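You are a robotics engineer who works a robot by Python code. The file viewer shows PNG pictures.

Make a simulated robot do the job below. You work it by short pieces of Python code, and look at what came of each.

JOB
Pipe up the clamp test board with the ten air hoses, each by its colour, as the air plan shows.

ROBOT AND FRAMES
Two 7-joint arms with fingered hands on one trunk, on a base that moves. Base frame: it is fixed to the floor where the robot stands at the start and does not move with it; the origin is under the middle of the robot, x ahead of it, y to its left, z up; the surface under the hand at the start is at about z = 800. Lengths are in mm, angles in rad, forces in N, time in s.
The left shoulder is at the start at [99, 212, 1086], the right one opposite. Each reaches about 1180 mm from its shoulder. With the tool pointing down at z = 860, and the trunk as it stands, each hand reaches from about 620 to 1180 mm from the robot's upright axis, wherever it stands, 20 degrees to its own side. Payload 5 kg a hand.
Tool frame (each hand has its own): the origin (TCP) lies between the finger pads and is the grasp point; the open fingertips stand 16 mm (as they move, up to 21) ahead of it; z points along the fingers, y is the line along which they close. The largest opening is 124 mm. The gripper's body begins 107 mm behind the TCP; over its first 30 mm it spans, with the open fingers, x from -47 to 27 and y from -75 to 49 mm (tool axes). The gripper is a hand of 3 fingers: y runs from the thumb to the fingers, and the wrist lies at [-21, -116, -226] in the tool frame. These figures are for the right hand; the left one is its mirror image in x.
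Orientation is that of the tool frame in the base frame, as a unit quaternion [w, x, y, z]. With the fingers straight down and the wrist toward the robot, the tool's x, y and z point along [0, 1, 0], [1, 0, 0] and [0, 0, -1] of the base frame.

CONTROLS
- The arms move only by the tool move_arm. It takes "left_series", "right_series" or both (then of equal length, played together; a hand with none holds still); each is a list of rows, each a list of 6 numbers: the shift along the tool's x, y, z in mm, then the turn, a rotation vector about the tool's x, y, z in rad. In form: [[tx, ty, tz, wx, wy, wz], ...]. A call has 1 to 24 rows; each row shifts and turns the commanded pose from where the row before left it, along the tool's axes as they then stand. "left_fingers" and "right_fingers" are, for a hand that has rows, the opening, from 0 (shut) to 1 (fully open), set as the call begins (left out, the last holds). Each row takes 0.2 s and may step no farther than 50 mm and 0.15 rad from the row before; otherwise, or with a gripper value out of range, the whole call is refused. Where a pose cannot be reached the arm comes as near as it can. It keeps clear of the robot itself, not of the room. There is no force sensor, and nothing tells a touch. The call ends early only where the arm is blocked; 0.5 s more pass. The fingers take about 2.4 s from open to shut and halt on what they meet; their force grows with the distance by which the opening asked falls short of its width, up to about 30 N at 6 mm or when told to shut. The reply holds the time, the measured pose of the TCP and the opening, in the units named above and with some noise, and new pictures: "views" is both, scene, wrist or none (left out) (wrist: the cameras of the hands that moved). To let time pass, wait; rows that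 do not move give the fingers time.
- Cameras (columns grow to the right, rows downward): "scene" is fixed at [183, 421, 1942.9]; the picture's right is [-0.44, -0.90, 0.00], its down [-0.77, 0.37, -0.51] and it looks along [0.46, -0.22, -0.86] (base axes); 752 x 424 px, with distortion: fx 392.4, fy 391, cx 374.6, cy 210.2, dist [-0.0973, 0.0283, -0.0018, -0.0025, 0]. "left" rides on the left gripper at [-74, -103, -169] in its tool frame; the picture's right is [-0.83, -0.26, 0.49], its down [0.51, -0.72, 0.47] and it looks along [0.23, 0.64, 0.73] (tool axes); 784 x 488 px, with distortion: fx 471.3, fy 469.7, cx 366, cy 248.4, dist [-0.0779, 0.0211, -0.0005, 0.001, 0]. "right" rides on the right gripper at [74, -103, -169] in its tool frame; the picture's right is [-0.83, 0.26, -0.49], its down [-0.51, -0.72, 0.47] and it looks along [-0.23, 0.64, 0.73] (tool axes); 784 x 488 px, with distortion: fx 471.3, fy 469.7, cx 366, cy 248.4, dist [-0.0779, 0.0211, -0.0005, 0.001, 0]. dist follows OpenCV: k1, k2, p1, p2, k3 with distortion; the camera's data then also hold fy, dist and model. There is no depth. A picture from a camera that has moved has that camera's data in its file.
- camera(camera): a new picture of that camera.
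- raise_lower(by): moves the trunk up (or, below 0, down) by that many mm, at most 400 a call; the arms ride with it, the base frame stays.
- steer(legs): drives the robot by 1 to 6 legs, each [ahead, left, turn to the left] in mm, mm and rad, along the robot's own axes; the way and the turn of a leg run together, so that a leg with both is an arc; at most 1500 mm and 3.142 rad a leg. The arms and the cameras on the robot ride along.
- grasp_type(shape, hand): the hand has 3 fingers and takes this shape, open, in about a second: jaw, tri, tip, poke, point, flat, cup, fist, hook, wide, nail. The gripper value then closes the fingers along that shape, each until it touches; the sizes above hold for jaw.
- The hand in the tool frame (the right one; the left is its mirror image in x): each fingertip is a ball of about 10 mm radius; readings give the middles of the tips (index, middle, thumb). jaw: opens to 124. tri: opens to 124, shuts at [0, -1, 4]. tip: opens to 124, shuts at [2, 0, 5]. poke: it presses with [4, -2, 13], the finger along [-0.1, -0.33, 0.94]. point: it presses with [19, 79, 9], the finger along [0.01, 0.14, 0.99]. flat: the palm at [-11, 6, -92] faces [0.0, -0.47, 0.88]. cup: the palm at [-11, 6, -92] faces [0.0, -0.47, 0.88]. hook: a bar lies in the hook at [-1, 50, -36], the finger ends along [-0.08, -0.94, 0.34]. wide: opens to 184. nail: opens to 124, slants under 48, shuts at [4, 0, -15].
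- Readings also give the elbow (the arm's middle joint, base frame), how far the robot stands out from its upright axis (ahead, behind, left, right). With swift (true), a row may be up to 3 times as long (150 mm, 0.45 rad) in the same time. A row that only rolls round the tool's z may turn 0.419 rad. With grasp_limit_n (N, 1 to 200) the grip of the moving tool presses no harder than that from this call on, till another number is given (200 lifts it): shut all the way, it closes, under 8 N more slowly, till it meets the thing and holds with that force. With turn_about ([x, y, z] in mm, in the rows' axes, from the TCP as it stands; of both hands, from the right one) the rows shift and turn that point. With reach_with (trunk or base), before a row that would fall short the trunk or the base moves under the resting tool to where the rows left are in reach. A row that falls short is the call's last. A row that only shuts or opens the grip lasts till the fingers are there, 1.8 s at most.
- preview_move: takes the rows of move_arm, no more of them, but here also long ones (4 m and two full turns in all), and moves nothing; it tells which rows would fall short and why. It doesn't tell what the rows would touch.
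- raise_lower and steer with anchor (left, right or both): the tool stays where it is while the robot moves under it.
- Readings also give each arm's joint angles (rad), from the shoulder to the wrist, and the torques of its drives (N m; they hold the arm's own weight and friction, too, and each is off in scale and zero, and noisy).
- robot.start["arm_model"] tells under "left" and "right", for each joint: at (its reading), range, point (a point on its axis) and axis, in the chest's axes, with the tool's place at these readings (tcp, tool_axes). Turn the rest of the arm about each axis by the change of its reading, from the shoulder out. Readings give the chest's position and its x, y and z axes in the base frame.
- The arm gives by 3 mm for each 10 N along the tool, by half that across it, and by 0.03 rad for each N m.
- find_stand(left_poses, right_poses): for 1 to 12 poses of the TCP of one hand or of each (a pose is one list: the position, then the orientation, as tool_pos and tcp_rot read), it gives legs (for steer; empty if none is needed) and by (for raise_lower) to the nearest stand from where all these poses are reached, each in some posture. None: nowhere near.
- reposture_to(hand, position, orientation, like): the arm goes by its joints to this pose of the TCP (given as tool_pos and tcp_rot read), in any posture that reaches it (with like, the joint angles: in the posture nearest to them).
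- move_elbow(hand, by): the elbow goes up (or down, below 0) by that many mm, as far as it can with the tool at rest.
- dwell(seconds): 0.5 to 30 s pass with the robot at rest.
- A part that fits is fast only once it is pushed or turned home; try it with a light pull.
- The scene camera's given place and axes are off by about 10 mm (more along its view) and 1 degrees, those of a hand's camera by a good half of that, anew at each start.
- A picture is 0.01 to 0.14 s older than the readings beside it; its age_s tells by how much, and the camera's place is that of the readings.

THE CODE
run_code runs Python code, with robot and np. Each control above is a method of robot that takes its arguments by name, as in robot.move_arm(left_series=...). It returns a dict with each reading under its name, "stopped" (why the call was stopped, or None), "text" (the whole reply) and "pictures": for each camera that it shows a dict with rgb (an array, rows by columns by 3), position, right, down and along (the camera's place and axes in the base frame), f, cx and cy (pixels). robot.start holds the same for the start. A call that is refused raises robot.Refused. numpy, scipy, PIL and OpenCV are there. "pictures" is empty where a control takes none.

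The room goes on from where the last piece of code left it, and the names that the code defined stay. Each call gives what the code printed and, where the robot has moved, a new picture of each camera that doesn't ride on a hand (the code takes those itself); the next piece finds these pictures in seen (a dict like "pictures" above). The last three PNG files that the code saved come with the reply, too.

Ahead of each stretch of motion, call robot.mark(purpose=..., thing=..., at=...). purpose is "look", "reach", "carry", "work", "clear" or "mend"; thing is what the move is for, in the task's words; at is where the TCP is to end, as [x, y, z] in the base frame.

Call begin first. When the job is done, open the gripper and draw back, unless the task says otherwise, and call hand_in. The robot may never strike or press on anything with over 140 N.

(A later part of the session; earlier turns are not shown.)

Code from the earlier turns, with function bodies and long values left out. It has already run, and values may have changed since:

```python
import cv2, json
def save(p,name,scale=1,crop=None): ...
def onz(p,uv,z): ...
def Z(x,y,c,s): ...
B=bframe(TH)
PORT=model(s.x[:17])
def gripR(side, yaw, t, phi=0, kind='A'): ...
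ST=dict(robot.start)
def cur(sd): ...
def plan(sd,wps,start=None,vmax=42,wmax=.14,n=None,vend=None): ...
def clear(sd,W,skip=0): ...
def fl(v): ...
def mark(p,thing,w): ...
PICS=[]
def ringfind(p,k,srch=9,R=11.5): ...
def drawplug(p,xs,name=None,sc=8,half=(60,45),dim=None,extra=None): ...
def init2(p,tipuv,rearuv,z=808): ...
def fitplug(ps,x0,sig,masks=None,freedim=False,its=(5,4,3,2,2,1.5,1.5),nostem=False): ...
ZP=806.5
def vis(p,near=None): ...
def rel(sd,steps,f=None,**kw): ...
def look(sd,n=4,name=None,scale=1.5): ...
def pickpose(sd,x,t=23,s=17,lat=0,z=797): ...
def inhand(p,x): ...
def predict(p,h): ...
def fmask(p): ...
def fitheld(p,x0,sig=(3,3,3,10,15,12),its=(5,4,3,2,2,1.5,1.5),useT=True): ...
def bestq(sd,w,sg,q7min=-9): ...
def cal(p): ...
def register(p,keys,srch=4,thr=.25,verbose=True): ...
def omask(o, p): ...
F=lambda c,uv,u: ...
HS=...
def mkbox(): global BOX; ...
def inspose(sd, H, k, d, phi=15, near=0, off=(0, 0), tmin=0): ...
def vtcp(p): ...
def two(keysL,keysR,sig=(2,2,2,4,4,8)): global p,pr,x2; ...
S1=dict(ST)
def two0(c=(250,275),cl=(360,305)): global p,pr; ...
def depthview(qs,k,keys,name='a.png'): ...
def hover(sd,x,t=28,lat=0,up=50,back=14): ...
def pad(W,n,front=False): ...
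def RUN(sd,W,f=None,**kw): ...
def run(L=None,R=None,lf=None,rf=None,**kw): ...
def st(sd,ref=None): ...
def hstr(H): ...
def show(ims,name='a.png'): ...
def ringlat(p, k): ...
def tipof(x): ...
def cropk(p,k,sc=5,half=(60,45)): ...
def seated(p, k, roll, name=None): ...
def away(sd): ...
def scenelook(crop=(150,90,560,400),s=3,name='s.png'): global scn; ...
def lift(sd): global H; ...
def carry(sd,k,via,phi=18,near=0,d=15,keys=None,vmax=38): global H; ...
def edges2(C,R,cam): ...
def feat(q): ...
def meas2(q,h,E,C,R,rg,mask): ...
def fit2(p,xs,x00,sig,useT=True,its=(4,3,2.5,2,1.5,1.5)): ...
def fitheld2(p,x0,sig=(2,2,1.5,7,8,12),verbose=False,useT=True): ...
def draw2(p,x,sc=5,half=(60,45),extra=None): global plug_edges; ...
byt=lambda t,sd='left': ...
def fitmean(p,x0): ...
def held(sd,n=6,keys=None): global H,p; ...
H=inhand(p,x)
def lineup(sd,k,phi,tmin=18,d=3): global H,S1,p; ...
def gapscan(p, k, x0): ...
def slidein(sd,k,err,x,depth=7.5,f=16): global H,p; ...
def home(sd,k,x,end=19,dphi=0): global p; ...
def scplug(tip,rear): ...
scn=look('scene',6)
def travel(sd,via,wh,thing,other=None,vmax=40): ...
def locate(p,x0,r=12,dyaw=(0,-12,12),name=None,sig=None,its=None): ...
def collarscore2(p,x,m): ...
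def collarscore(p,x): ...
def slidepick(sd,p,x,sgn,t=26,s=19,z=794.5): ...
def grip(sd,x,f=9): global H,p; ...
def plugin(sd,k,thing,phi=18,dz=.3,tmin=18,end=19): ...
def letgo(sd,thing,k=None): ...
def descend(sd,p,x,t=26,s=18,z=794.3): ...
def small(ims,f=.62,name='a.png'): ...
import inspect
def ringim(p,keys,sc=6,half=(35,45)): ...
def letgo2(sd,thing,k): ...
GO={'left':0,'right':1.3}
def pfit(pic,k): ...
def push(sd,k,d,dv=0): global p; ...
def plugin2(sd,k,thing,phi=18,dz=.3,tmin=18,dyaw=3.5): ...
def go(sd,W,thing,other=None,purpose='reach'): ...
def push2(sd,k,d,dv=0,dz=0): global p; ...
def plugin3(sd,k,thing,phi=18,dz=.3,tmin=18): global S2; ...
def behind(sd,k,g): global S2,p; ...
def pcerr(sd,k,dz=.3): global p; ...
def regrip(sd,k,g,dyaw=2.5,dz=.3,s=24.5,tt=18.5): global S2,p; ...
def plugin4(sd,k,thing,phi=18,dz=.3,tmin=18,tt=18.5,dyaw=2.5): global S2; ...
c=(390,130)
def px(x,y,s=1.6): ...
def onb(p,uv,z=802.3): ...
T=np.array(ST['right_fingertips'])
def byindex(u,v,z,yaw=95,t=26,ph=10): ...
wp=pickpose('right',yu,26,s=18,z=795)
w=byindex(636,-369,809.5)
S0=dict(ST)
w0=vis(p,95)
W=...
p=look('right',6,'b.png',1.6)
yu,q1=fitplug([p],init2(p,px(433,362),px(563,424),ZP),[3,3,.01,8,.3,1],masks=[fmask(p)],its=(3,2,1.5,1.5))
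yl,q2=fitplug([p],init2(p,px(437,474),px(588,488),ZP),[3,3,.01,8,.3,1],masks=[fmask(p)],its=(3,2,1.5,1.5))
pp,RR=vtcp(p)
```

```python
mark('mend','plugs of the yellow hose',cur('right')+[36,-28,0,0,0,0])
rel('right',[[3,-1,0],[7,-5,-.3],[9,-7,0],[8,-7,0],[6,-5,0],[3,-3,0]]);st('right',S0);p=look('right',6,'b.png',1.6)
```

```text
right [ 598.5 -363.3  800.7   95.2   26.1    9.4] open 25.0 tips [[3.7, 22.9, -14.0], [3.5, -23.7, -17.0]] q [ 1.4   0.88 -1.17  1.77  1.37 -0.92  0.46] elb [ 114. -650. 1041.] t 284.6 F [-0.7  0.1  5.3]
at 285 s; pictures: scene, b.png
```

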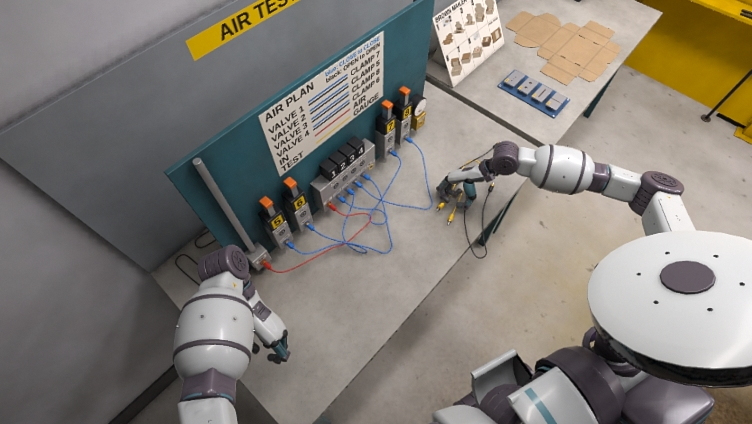

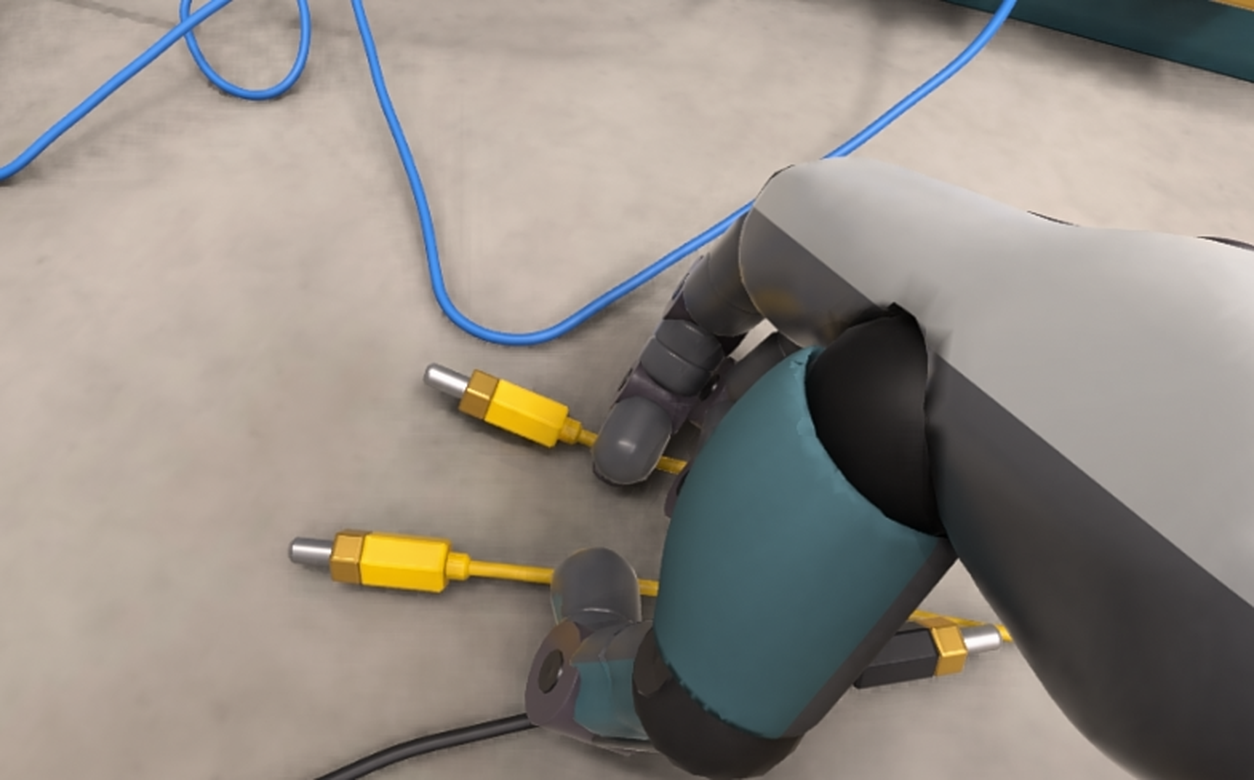

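```python
yu,q1=fitplug([p],init2(p,px(425,373),px(562,426),ZP),[3,3,.01,8,.3,1],masks=[fmask(p)],its=(3,2,1.5,1.5));yl,q2=fitplug([p],init2(p,px(290,549),px(448,565),ZP),[3,3,.01,8,.3,1],masks=[fmask(p)],its=(3,2,1.5,1.5))
print(yu.round(1),q1,yl.round(1),q2);print('blue',[onb(p,px(*u)).tolist() for u in[(470,328),(520,340),(560,330),(620,290)]])
wp=pickpose('right',yu,26,s=18,z=794.4,lat=1);print('tips at pick',(wp[:3]+(B.T@gripR('right',*wp[3:])@np.array(ST['right_fingertips']).T).T).round(1))
w0=vis(p,95);mark('reach','plug of the yellow hose for GAUGE',wp)
W=plan('right',[w0+[0,2,24,0,0,-2],wp+[0,-4,36,0,0,0],wp+[0,0,22,0,0,0],wp],start=w0,vend=5,vmax=20);print(len(W));RUN('right',W);st('right',S0)
q=look('right');x1,ql=fitplug([q],yu,[3,3,.01,8,.3,1],masks=[fmask(q)],its=(4,3,2,1.5,1.5));print(x1.round(1),ql,(pickpose('right',x1,26,s=18,z=794.5)-vis(q,x1[3])).round(1));show([drawplug(q,[x1],sc=5,half=(90,75))])
```

```text
[ 628.4 -313.1  805.4   87.6    0.1   -0.9] (0.41, 52, 73) [ 568.5 -300.9  805.4  104.2    0.2    0.1] (0.46, 62, 73)
blue [[652.5, -300.3, 802.3], [654.1, -317.3, 802.3], [662.7, -327.9, 802.3], [686.1, -340.7, 802.3]]
tips at pick [[ 650.7 -331.6  808.6]
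 [ 622.5 -364.4  840.8]
 [ 604.1 -331.1  811.2]]
7
right [ 627.4 -330.7  797.6   87.7   25.9    0.5] open 25.3 tips [[3.7, 22.9, -14.0], [4.2, -23.2, -16.4]] q [ 1.33  0.85 -1.16  1.84  1.06 -0.78  0.73] elb [ 114. -635. 1024.] t 286.2 F [-3.  -4.  12.2]
[ 627.8 -311.5  805.4   89.8    0.1   -1.5] (0.81, 18, 73) [ 1.6  4.3 -3.7  2.1  0.1 -0.5]
at 286 s; pictures: scene, a.png
```

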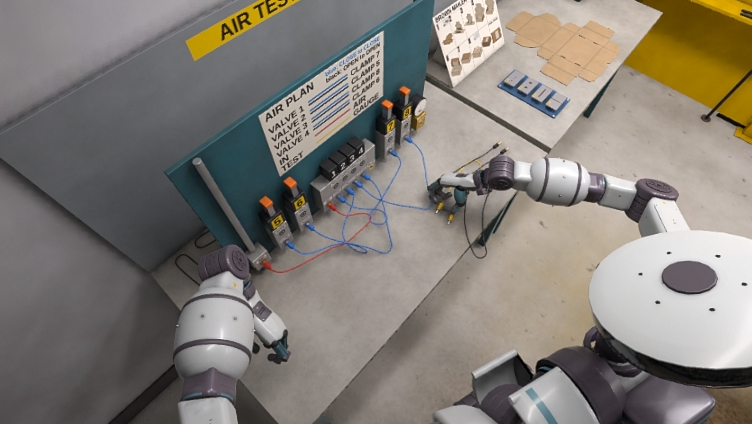

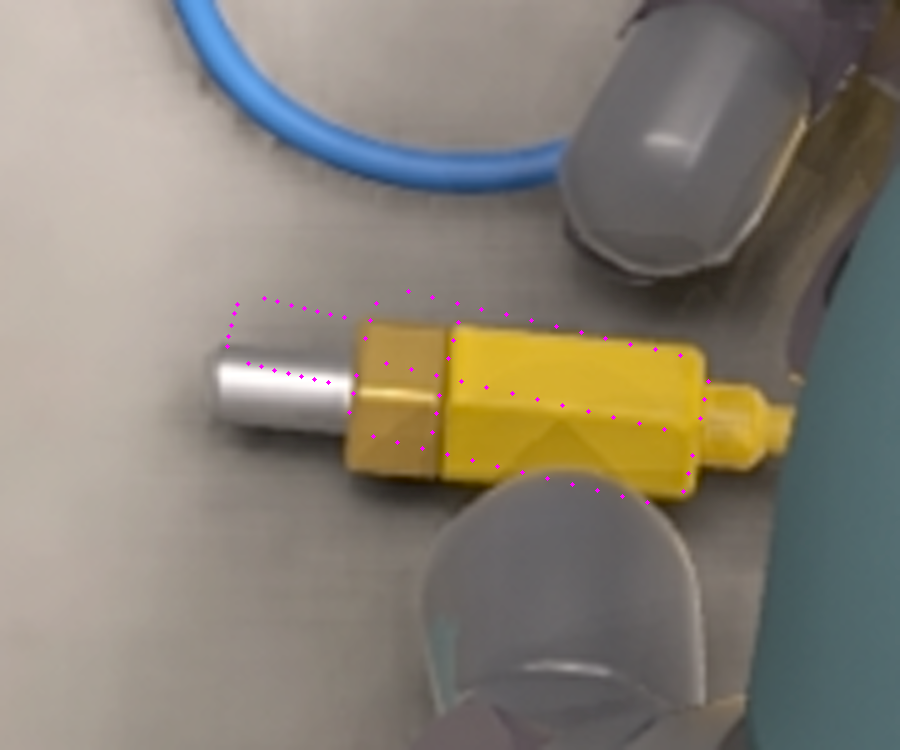

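```python
x1,ql=max((fitplug([q],np.r_[624,-311,ZP,y,0,0],[3,3,.01,8,.3,1],masks=[fmask(q)],its=(4,3,2,1.5,1.5)) for y in(95,99,103)),key=lambda o:o[1][1]);print(x1.round(1),ql)
wp=pickpose('right',x1,26,s=19,z=794.5,lat=2);wp[3]-=4;d=wp-vis(q,x1[3]);print(d.round(1));show([drawplug(q,[x1],sc=5,half=(90,75))])
T=np.array(ST['right_fingertips']);print((wp[:3]+(B.T@gripR('right',*wp[3:])@T.T).T).round(1),[onb(q,u).tolist() for u in[]])
```

```text
[ 623.6 -311.8  805.4  100.9   -0.    -0. ] (0.37, 48, 73)
[-1.6  3.2 -3.7  9.1  0.1 -0.5]
[[ 648.8 -327.5  808.7]
 [ 626.3 -364.4  840.9]
 [ 603.1 -333.6  811.1]] []
at 286 s; pictures: a.png
```

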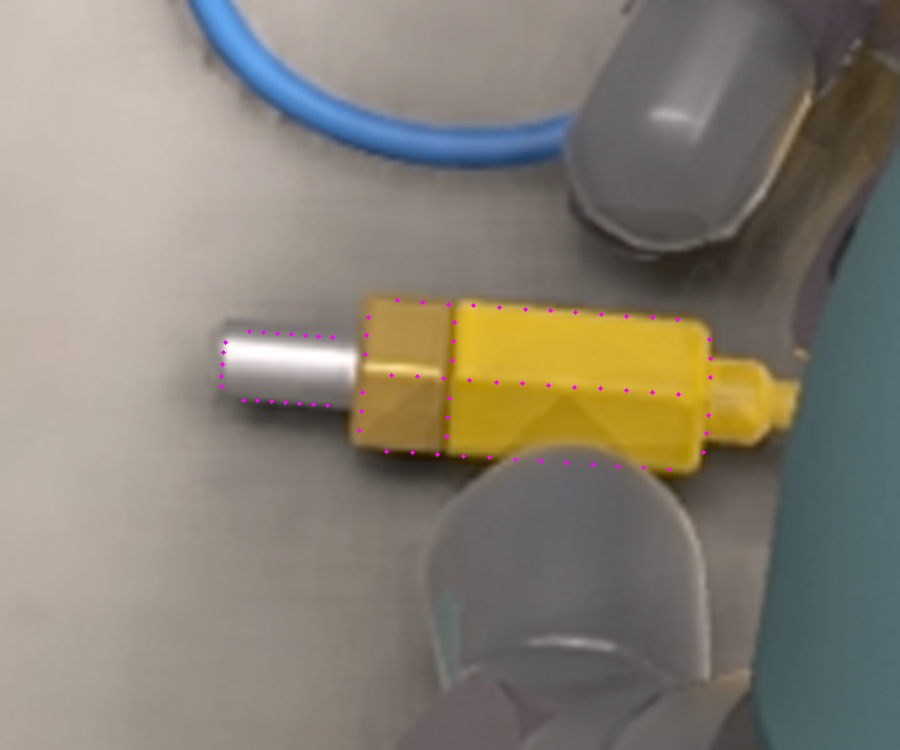

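```python
rel('right',[[0,0,3.5],[-1.5,1,2.5,3,0,0],[-1.5,1,-1,4,0,0],[0,0,-2],[0,0,-1.7]],.15);st('right',S0)
q=look('right');x1,ql=fitplug([q],x1,[3,3,.01,8,.3,1],masks=[fmask(q)],its=(4,3,2,1.5,1.5));d=pickpose('right',x1,26,s=18,z=794.5)-vis(q,x1[3]);print(x1.round(1),ql,d.round(1));im=drawplug(q,[x1],sc=5,half=(60,45))
if abs(d[2])<1.4:
    i1=grip('right',x1);mark('carry','yellow hose to GAUGE',inspose('right',H,'GAUGE',15,20,tmin=18));i2=lift('right');show([im,i1,i2])
else: show([im])
```

```text
right [ 623.7 -326.9  795.8   94.7   25.6    0.3] open 18.6 tips [[5.1, 20.5, -13.9], [3.6, -20.1, -17.4]] q [ 1.36  0.85 -1.18  1.8   1.21 -0.77  0.52] elb [ 115. -638. 1025.] t 287.6 F [ 1.  -2.3  6.3]
[ 621.7 -310.7  805.4  101.1   -0.1   -0.4] (0.44, 49, 73) [ 0.5  2.2 -1.4  6.3  0.4 -0.3]
at 288 s; pictures: scene, a.png
```

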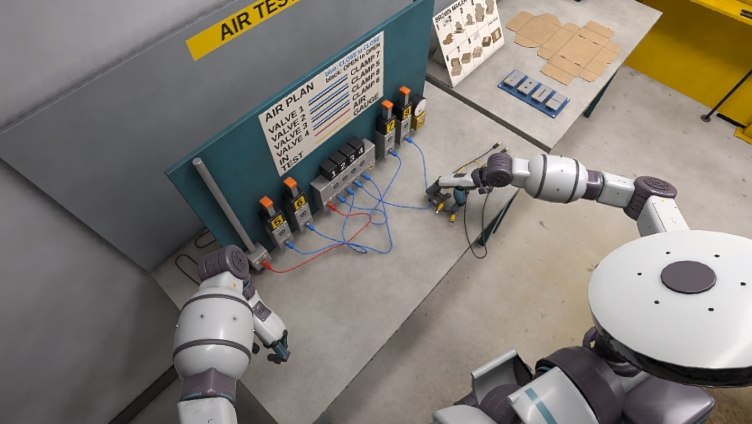

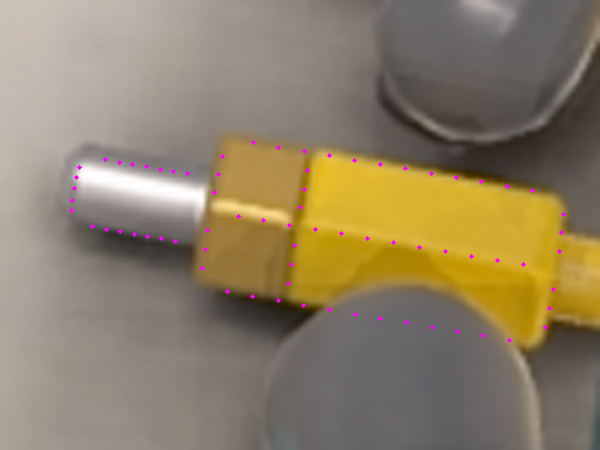

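```python
i1=grip('right',x1);mark('carry','yellow hose to GAUGE',inspose('right',H,'GAUGE',15,20,tmin=18));i2=lift('right');show([i1,i2])
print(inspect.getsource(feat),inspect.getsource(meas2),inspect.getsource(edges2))
```

```text
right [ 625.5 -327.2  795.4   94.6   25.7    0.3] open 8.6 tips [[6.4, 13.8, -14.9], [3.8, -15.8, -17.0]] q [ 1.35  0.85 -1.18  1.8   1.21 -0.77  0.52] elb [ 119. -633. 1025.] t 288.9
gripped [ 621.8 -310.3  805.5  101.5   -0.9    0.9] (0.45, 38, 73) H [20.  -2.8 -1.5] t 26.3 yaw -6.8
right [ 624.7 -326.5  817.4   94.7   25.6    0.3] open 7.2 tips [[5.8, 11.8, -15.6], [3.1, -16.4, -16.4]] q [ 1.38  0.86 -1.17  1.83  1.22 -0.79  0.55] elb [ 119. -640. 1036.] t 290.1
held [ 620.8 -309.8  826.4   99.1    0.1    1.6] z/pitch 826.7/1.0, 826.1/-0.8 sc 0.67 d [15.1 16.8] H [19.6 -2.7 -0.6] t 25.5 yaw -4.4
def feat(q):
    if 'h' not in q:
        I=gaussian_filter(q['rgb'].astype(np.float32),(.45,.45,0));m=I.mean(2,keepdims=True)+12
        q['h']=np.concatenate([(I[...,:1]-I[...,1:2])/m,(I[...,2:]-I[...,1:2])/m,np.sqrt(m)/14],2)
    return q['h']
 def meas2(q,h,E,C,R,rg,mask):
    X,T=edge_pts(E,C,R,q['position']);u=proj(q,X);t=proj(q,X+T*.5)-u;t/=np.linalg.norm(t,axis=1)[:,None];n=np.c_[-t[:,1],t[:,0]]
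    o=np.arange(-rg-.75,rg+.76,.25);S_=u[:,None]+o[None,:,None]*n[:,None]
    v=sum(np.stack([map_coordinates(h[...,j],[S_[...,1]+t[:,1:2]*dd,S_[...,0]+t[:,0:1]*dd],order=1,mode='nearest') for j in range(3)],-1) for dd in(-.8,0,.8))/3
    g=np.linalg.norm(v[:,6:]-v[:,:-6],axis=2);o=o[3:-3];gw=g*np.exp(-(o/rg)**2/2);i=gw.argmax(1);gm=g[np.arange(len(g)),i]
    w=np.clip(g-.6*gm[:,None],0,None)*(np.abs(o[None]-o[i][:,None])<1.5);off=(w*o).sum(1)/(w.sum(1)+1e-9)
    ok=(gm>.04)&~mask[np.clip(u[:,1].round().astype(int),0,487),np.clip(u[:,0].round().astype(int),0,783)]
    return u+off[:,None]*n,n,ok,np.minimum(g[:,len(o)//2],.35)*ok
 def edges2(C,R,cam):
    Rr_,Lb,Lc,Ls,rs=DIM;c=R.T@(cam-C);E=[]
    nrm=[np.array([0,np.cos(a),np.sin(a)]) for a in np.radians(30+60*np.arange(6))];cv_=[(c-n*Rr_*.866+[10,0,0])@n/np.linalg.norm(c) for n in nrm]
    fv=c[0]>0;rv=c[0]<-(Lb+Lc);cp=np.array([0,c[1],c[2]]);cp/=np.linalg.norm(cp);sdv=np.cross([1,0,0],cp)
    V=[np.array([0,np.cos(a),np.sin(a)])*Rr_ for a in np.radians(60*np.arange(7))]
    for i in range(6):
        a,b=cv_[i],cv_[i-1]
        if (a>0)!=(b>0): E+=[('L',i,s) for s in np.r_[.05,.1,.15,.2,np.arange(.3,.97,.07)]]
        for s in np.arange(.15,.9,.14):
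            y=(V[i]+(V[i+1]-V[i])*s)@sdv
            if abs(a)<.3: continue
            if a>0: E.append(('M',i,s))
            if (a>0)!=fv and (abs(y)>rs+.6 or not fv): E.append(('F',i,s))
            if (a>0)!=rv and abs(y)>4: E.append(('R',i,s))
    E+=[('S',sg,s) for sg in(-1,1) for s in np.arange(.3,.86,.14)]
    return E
at 290 s; pictures: scene, a.png
```

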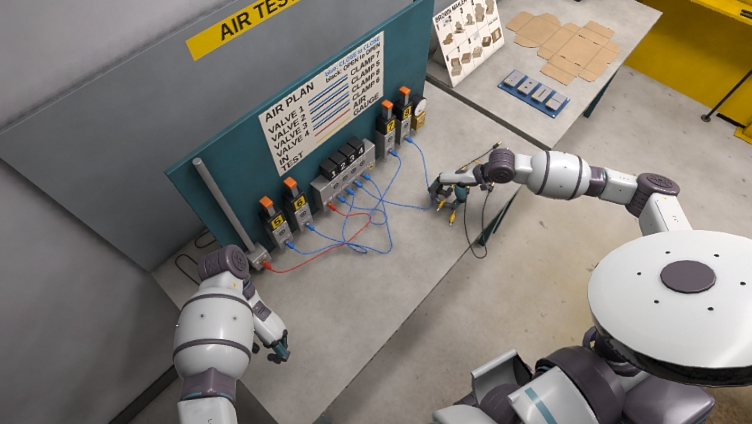

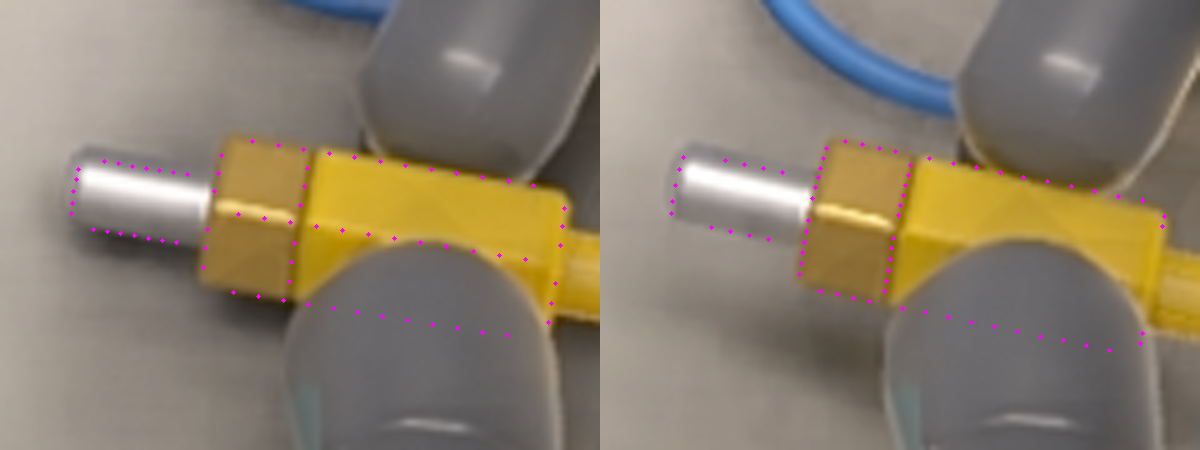

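```python
x,im=carry('right','GAUGE',[[660,-325,900,85,25,2],[745,-385,950,45,23,10],[770,-510,925,8,20,17]],phi=19,near=0,vmax=34)
save(p,'b.png',1.3);show([im])
```

```text
17 (np.float64(42.7), 'row', 14, 'sph', 8, 'box', 6) 577 every row is in reach
right [ 839.2 -532.2  865.3   -4.8   24.    19.2] open 6.3 tips [[5.8, 11.8, -15.6], [2.7, -15.5, -16.6]] q [ 1.6   0.47 -1.05  1.21  0.66 -1.47  2.08] elb [ 297. -545. 1058.] t 293.8
held [ 857.8 -534.7  875.3   -3.5    3.8   19.9] z/pitch 875.5/5.2, 875.1/2.4 sc 0.75 d [15.3 17.1] H [20.2 -1.6 -1.1] t 20.8 yaw -2.5
tip [ 869.9 -535.4  876.1] port [ 883.4 -534.1  874.4]
at 294 s; pictures: scene, b.png, a.png
```

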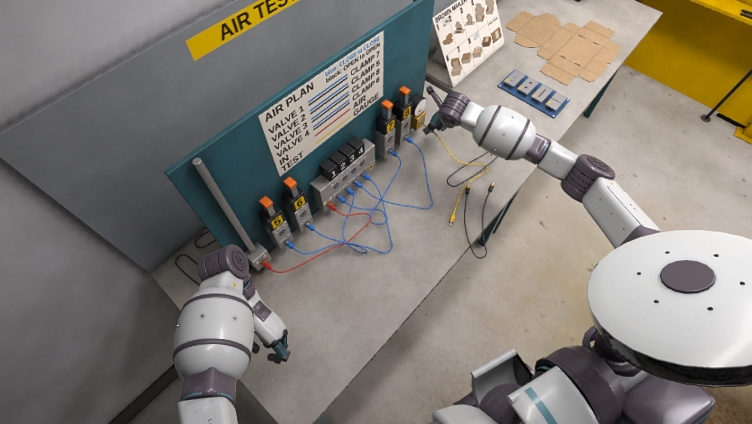

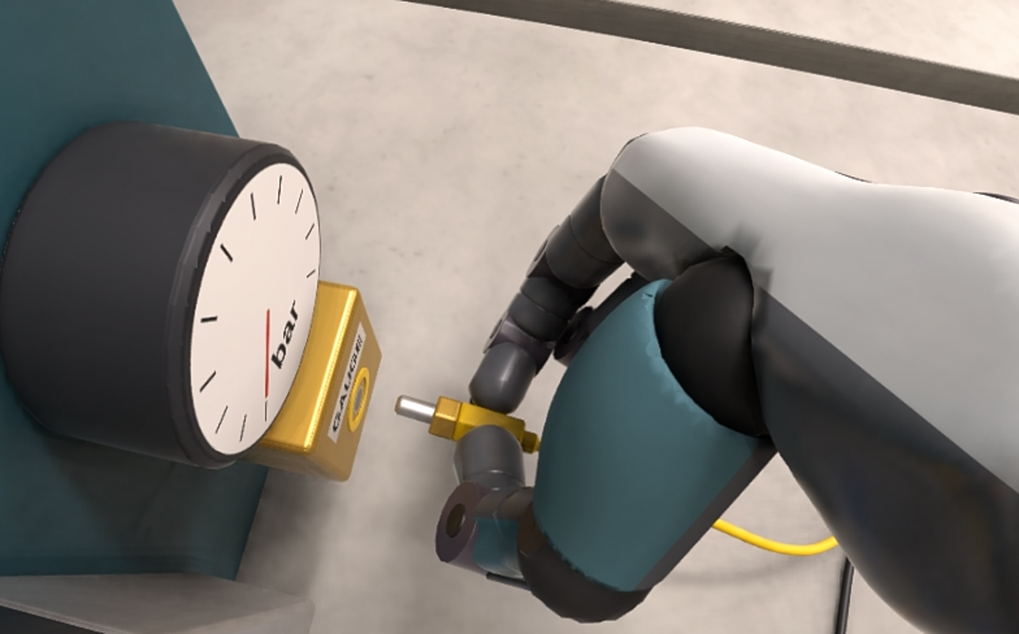

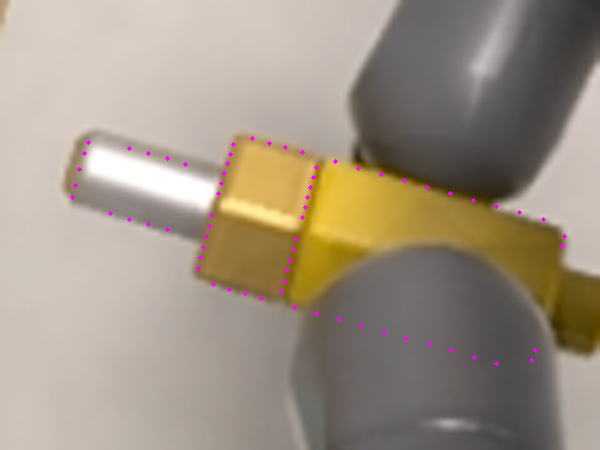

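```python
print(ringlat(p,'GAUGE'),ringfind(p,'GAUGE',4));ims=ringim(p,['GAUGE'])
mark('work','yellow hose plug into GAUGE',inspose('right',H,'GAUGE',-8,19,tmin=18))
err,i0,x=lineup('right','GAUGE',19,18);show([cv2.resize(ims[0],None,fx=450/540,fy=450/540),i0])
```

```text
(array([ 0.09 , -0.227,  0.053]), 0.01, 20.5) (array([275.847, 305.778]), np.float64(0.18789108097553253), array([ 0.607, -3.62 ]))
clear (np.float64(13.4), 'row', 0, 'sph', 3, 'box', 6)
right [ 848.  -531.2  866.2   -2.5   20.1   19. ] open 5.7 tips [[6.1, 12.4, -13.5], [2.7, -16.1, -15.8]] q [ 1.63  0.43 -1.06  1.12  0.7  -1.47  1.97] elb [ 310. -535. 1064.] t 294.6
ring [ 0.   0.2 -0.1] 0.01 20.5 tip [ 880.5 -532.9  873.7] pred [ 880.5 -532.7  873.7] to go [ 2.9 -1.   0.7] 0.66
at 295 s; pictures: scene, a.png
```

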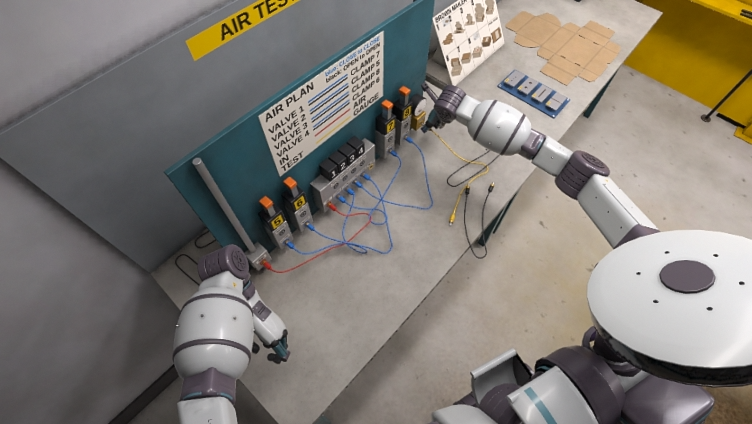

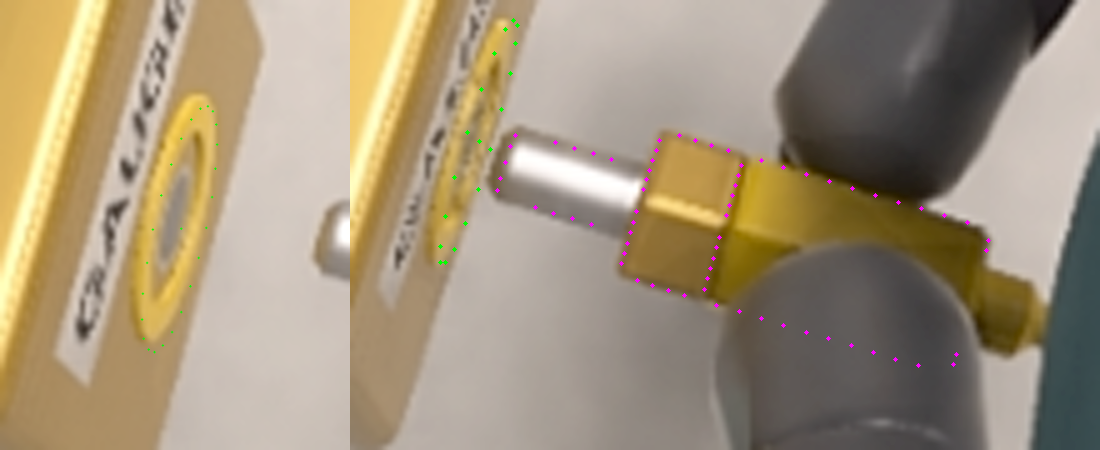

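```python
_gapscan=gapscan
def gapscan(p,k,x0):
    if k not in('GAUGE','TEST'): return _gapscan(p,k,x0)
    P5=B.T@PORT[k];m=fmask(p);R_=[]
    for g in(0,2.5,5,7.5,10):
        for r in(0,30):
            xx,ql=fitplug([p],np.r_[P5[0]-g,P5[1],P5[2],0,0,r],[2,1.5,.5,5,2,25],masks=[m],its=(3,2,1.5,1.5),nostem=True);R_.append((ql[1]/ql[2],P5[0]-xx[0]))
    s_,g=max(R_);return round(float(g),2),round(s_,2)
err[2]+=.3;err[0]+=GO['right'];err[1]-=.2
x,i1=slidein('right','GAUGE',err,x,7.5);g=(B.T@PORT['GAUGE'])[0]-x[0];xx=pfit(p,'GAUGE');show([i1,drawplug(p,[xx],sc=5,half=(60,45))])
```

```text
right [ 859.5 -534.8  863.8   -2.6   20.2   19. ] open 4.7 tips [[6.2, 11.1, -13.8], [2.3, -15.2, -16.9]] q [ 1.64  0.41 -1.06  1.07  0.69 -1.46  1.95] elb [ 322. -526. 1073.] t 295.9 F [-7.9  0.9  0.4]
gap 10.8 0.35 slip -5.7
gap 10.76 plug [ 871.4 -532.9  876.1    0.2   -6.2   41.8] (0.56, 27, 94) tips [[860.2, -549.9, 875.6], [856.6, -525.4, 885.7]]
at 296 s; pictures: scene, a.png
```

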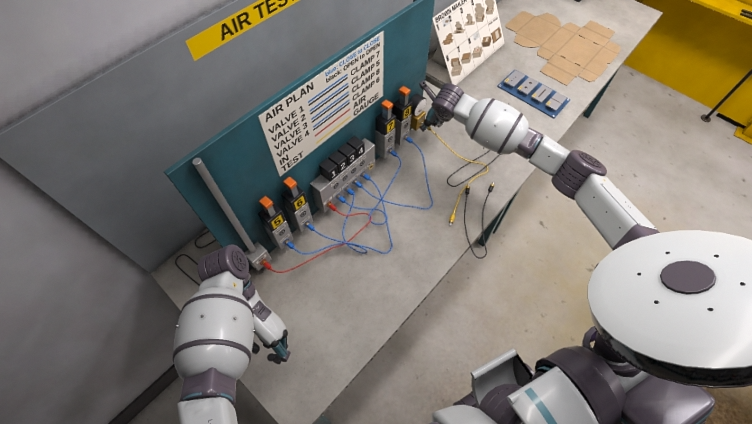

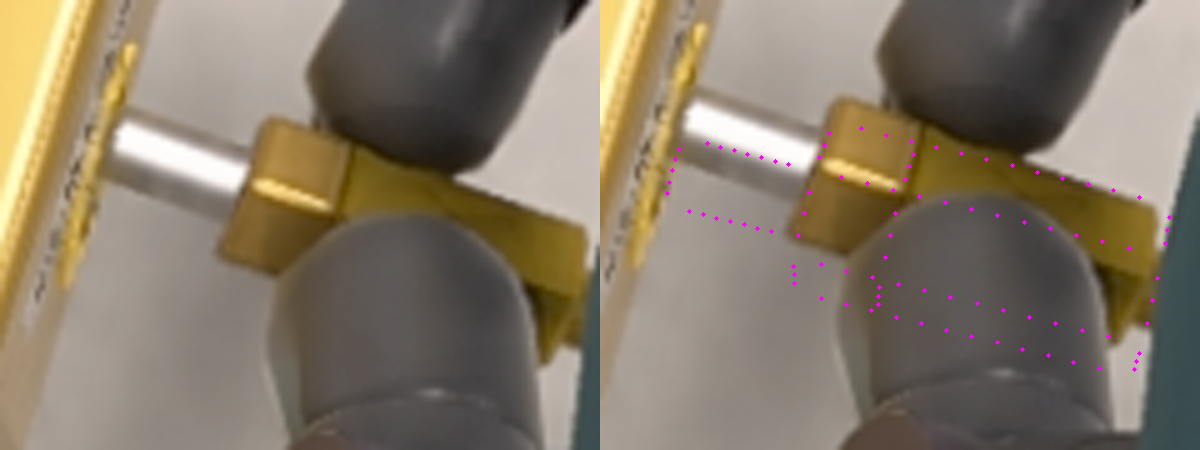

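```python
pmiss=p;Hold=H
mark('mend','yellow hose plug into GAUGE',cur('right')+[-6,0,0,0,0,0])
rel('right',[[-3,0,0],[-4,0,0]]);st('right',S1)
p=look('right',8);x0=predict(p,Hold);x0[0]-=5.5
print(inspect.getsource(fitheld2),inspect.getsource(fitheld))
for pit in(0,6,12):
    for r in(10,35):
        xx,ql=fit2(p,x0+[0,0,0,0,pit-x0[4],r-x0[5]],x0,(3,3,3,8,10,30));print(xx.round(1),ql,tipof(xx).round(1))
xm,ql=fitmean(p,x0);print(xm.round(1),ql,tipof(xm).round(1));show([draw2(p,xm,7,(70,45))])
```

```text
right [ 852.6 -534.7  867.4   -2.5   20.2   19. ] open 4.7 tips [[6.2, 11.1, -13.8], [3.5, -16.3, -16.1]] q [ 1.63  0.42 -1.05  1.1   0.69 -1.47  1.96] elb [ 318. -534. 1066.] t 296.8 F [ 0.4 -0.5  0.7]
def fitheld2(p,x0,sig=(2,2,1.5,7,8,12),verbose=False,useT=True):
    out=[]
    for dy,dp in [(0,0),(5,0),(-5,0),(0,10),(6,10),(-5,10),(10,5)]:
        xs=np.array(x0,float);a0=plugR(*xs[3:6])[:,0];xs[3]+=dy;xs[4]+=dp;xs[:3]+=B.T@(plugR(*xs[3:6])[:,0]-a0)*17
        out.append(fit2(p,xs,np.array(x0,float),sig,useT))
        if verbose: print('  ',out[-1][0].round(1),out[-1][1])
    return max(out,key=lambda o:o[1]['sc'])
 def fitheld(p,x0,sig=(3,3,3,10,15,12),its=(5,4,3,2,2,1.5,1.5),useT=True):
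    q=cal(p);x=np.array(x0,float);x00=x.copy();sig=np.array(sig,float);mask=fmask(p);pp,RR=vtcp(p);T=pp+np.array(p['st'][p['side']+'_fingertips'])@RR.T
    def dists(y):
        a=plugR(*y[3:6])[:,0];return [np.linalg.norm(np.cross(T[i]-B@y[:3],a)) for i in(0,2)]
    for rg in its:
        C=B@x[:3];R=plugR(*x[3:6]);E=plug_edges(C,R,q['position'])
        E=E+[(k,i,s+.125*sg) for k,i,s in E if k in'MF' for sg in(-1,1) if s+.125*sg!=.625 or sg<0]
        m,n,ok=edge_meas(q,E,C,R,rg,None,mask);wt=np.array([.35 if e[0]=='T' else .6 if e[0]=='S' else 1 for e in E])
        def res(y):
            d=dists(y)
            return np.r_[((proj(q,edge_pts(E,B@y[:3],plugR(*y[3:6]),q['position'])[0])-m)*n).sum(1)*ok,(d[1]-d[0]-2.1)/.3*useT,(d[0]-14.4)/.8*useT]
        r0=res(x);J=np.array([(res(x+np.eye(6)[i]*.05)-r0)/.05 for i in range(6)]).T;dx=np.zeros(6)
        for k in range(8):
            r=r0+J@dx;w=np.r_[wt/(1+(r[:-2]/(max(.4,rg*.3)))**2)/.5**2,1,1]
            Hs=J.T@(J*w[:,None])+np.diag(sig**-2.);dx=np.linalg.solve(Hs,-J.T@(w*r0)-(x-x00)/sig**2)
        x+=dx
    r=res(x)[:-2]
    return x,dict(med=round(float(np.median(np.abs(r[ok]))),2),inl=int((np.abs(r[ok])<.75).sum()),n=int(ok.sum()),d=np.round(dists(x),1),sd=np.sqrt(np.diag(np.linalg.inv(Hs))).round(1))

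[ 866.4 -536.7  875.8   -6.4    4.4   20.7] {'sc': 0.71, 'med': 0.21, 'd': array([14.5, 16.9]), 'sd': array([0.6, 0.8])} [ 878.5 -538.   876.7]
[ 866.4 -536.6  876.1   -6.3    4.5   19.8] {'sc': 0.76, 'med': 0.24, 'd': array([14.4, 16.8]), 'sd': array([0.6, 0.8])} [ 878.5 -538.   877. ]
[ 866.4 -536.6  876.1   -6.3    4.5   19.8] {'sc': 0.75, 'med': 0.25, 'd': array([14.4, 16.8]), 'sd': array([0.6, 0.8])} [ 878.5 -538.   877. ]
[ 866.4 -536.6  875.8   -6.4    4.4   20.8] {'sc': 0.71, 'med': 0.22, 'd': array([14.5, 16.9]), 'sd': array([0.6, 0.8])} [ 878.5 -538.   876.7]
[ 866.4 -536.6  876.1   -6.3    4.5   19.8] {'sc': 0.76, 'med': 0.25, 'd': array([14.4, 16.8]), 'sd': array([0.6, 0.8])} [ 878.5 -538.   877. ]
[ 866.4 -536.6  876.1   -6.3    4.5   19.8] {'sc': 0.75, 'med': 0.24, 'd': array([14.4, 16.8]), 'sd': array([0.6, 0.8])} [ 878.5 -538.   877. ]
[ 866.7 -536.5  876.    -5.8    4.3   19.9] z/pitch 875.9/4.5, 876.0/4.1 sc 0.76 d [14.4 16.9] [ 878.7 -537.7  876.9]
at 297 s; pictures: scene, a.png
```

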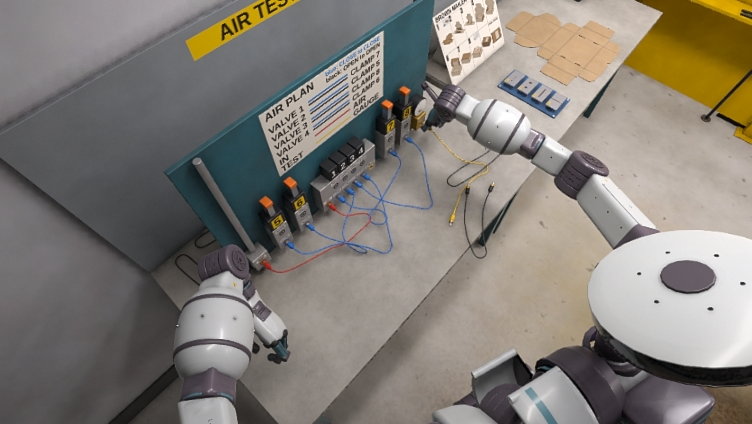

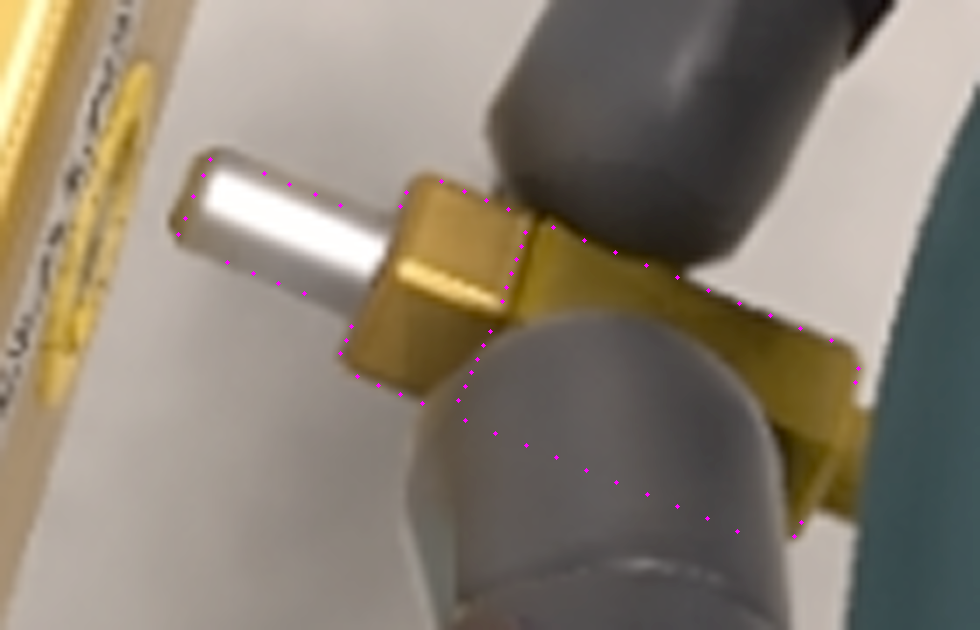

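```python
H=inhand(p,xm);print(hstr(H))
def lineup(sd,k,phi,tmin=18,d=3):
    global H,p,S1
    w0=vis(p,0);wi=inspose(sd,H,k,d,phi,tmin=tmin);c=clear(sd,[wi+[11,0,0,0,0,0]],2);print('clear',c)
    if c[0]<1: raise RuntimeError('clearance')
    e=np.r_[1.,0,0,0,0,0];W=np.vstack([plan(sd,[wi-5.5*e],start=w0,vend=6),wi-2.5*e,wi])
    RUN(sd,W);S1=dict(ST);st(sd)
    p=look(sd,6);x0=predict(p,H);x,ql=fit2(p,x0,x0,(1,1,.4,2,.3,4),useT=False,its=(3,2,1.5,1.5))
    o,sc_,ln=ringlat(p,k);err=B.T@(PORT[k]+o)-tipof(x);print('ring',(B.T@o).round(1),sc_,ln,'tip',tipof(x).round(1),'pred',tipof(x0).round(1),'to go',err.round(1),ql['sc'])
    a=np.radians(np.arange(0,360,20));ex=np.vstack([PORT[k]+o+11*(np.outer(np.cos(a),B[:,1])+np.outer(np.sin(a),B[:,2])),PORT[k]+o])
    return err,draw2(p,x,5,(75,45),ex),x
mark('work','yellow hose plug into GAUGE',inspose('right',H,'GAUGE',-8,19,tmin=18))
err,i0,x=lineup('right','GAUGE',19,18);show([i0])
```

```text
H [16.4 -1.3 -3.9] t 15.1 yaw 1.7
clear (np.float64(8.3), 'row', 0, 'sph', 2, 'box', 6)
right [ 853.1 -533.7  864.     1.6   18.2   19.1] open 4.3 tips [[6.2, 11.1, -13.8], [3.5, -16.3, -16.1]] q [ 1.66  0.42 -1.08  1.07  0.74 -1.45  1.86] elb [ 322. -534. 1076.] t 297.7
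ring [ 0.   4.  -0.9] 0.04 21.25 tip [ 880.  -534.9  873. ] pred [ 880.2 -534.6  873.1] to go [3.4 4.8 0.5] 0.69
at 298 s; pictures: scene, a.png
```

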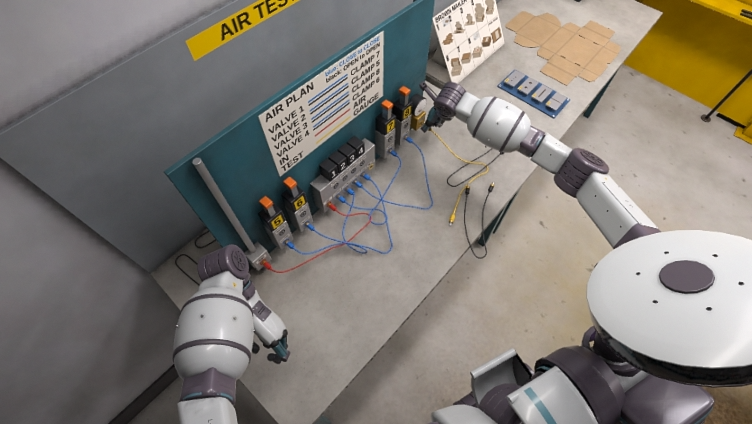

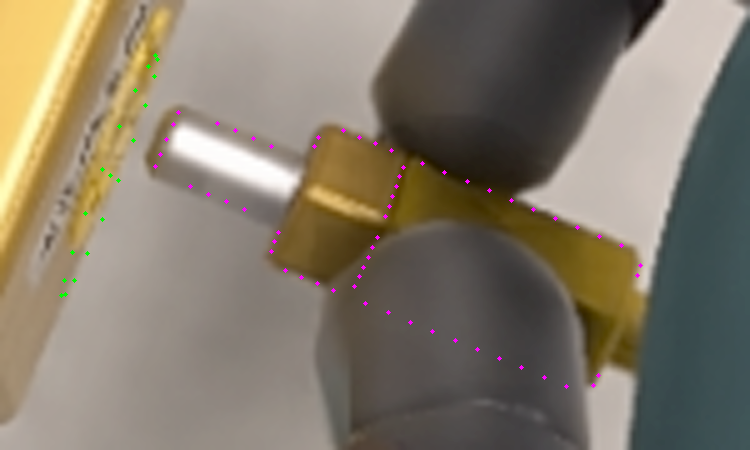

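```python
src=inspect.getsource(ringlat).replace("'G':(I-np.median(I))/np.median(I)","'G':(G_-B_)/I");exec(src)
for pic in (p,pmiss,PICS[-2],PICS[-4]): o=ringlat(pic,'GAUGE');print((B.T@o[0]).round(1),o[1:])
o=ringlat(p,'GAUGE')[0];err=B.T@(PORT['GAUGE']+o)-tipof(x);print(err.round(1))
a=np.radians(np.arange(0,360,20));ex=np.vstack([PORT['GAUGE']+o+11*(np.outer(np.cos(a),B[:,1])+np.outer(np.sin(a),B[:,2])),PORT['GAUGE']+o]);show([draw2(p,x,7,(80,55),ex)])
```

```text
[-0.  -0.1  0. ] (0.11, 21.75)
[-0.  -0.5  0.1] (0.11, 20.5)
[0. 0. 0.] (0.1, 21.0)
[ 0.   0.7 -0.2] (0.11, 21.0)
[3.4 0.6 1.4]
at 298 s; pictures: a.png
```

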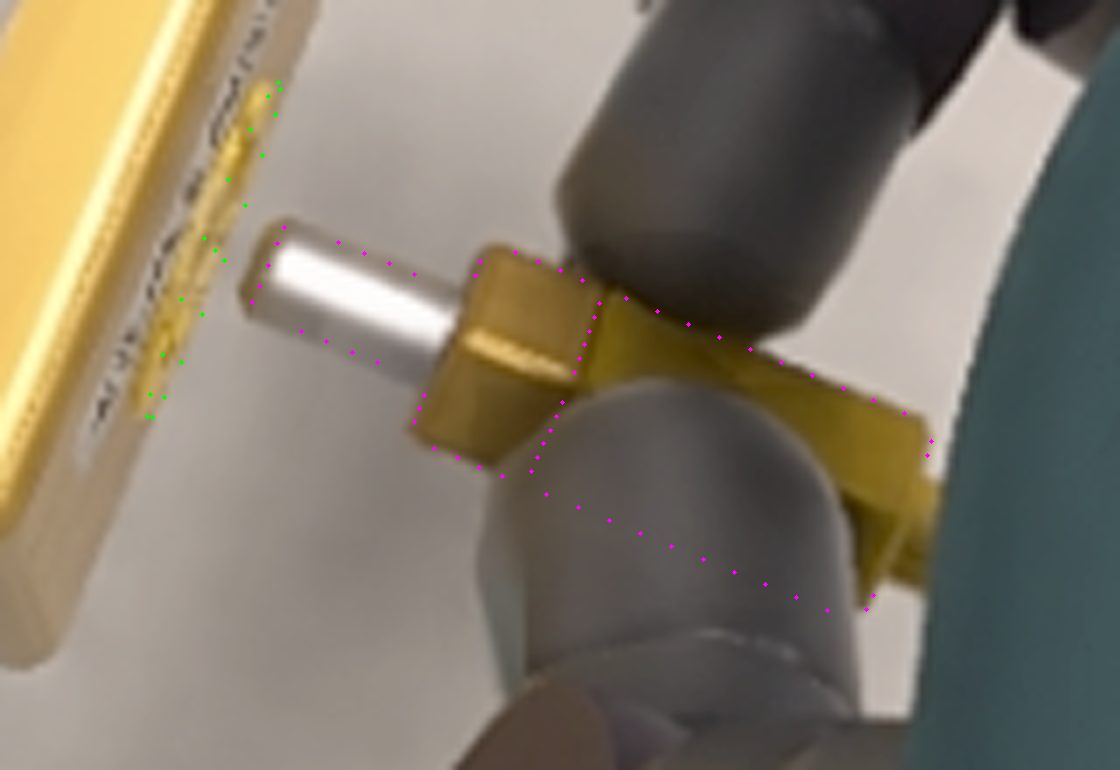

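```python
err[0]+=GO['right'];err[2]-=.2
x,i1=slidein('right','GAUGE',err,x,7);g=(B.T@PORT['GAUGE'])[0]-x[0];xm,ql=fitmean(p,predict(p,H));print(xm.round(1),ql,tipof(xm).round(1));show([i1,draw2(p,xm)])
```

```text
right [ 863.6 -534.9  865.4    1.6   18.2   19.1] open 4.2 tips [[6.2, 11.1, -13.8], [3.5, -16.3, -16.1]] q [ 1.67  0.4  -1.08  1.02  0.73 -1.44  1.84] elb [ 330. -524. 1079.] t 299.0 F [-5.9 -1.8 -1. ]
gap 5.6 0.39 slip -0.9
[ 877.6 -534.8  873.6   -0.5   -0.3   23.4] z/pitch 873.8/1.5, 873.4/-2.1 sc 0.79 d [14.9 17.2] [ 889.8 -534.9  873.5]
at 299 s; pictures: scene, a.png
```

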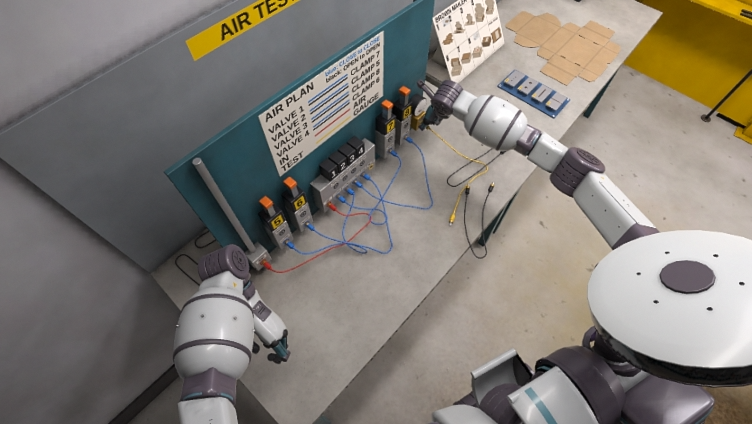

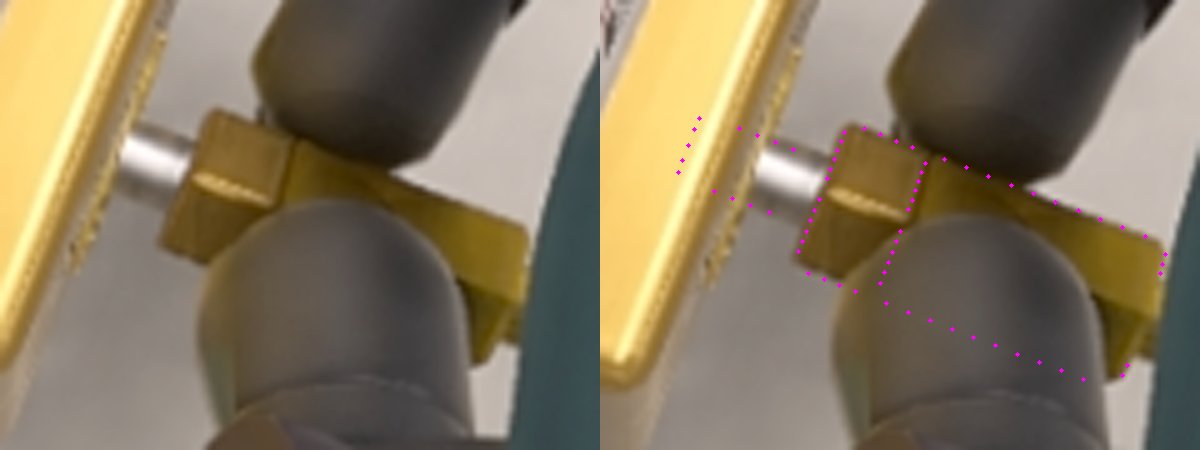

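```python
S2=dict(S1);g,i2,xx,e=regrip('right','GAUGE',5.7,3.5,1.0,tt=21);show([i2,drawplug(p,[xx],sc=5,half=(60,45))])
```

```text
shift [-10.9   4.5  -6.6  -5.1   2.7   0. ]
before closing [ 0.2 -2.5  0.8]
right [ 852.3 -531.4  858.1   -3.3   20.9   18.9] open 9.7 tips [[10.0, 12.9, -14.9], [2.6, -13.6, -18.1]] q [ 1.63  0.42 -1.06  1.11  0.68 -1.46  1.99] elb [ 314. -535. 1063.] t 302.0 F [-4.2 -3.2 -1.3]
gap 5.89 plug [ 877.7 -534.5  875.4    7.1    3.    18.4] (0.36, 48, 73) tips [[855.9, -549.9, 870.2], [849.3, -524.6, 879.2]]
pc to axis [32.5  1.2  1.7]
at 302 s; pictures: scene, a.png
```

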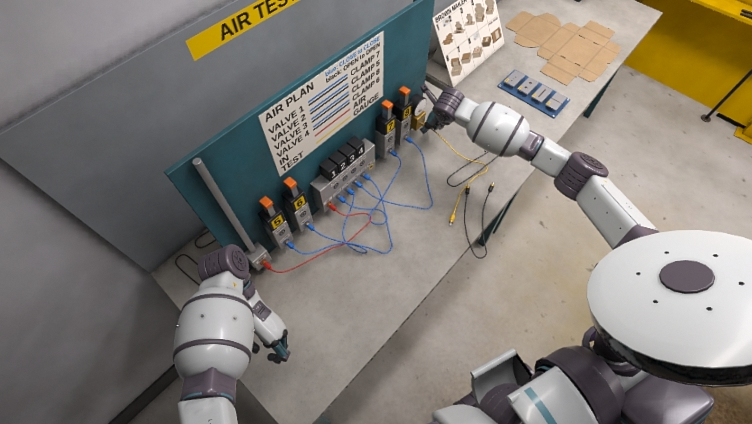

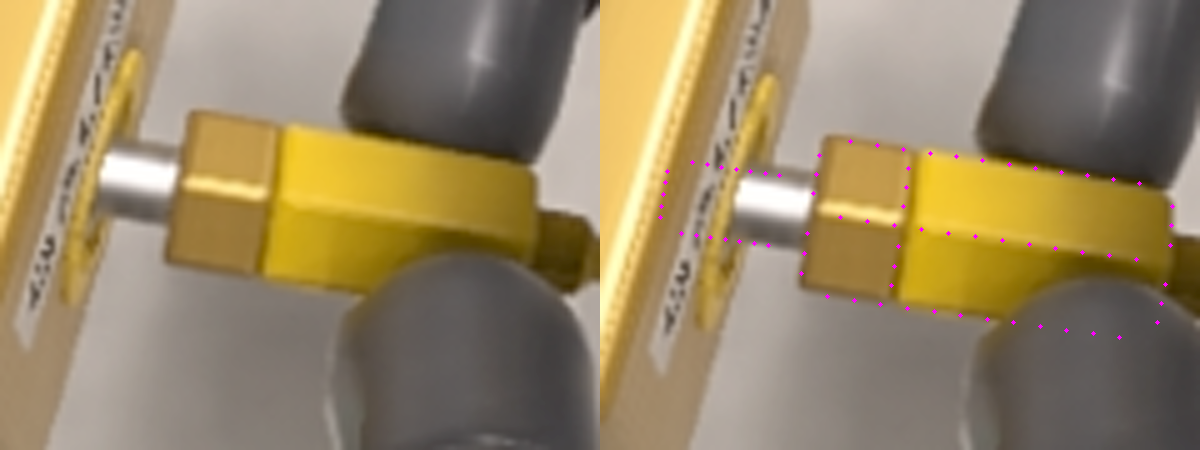

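```python
rel('right',[[.3,1.6,.7],[.3,1.6,.6]]);st('right',S2);e,xx=pcerr('right','GAUGE',1.0);show([cropk(p,'GAUGE'),drawplug(p,[xx],sc=5,half=(60,45))])
```

```text
right [ 852.2 -531.   859.8   -3.5   21.    19.1] open 8.3 tips [[11.2, 12.9, -14.7], [3.9, -14.1, -16.8]] q [ 1.63  0.42 -1.06  1.11  0.68 -1.46  2.  ] elb [ 314. -531. 1063.] t 302.9 F [-5.2 -3.9 -0.5]
gap 6.24 plug [ 877.3 -534.2  875.5    4.6    3.1   20.6] (0.31, 47, 73) tips [[857.2, -548.3, 872.7], [851.3, -522.2, 880.9]]
pc to axis [32.3  0.  -0.7]
at 303 s; pictures: scene, a.png
```

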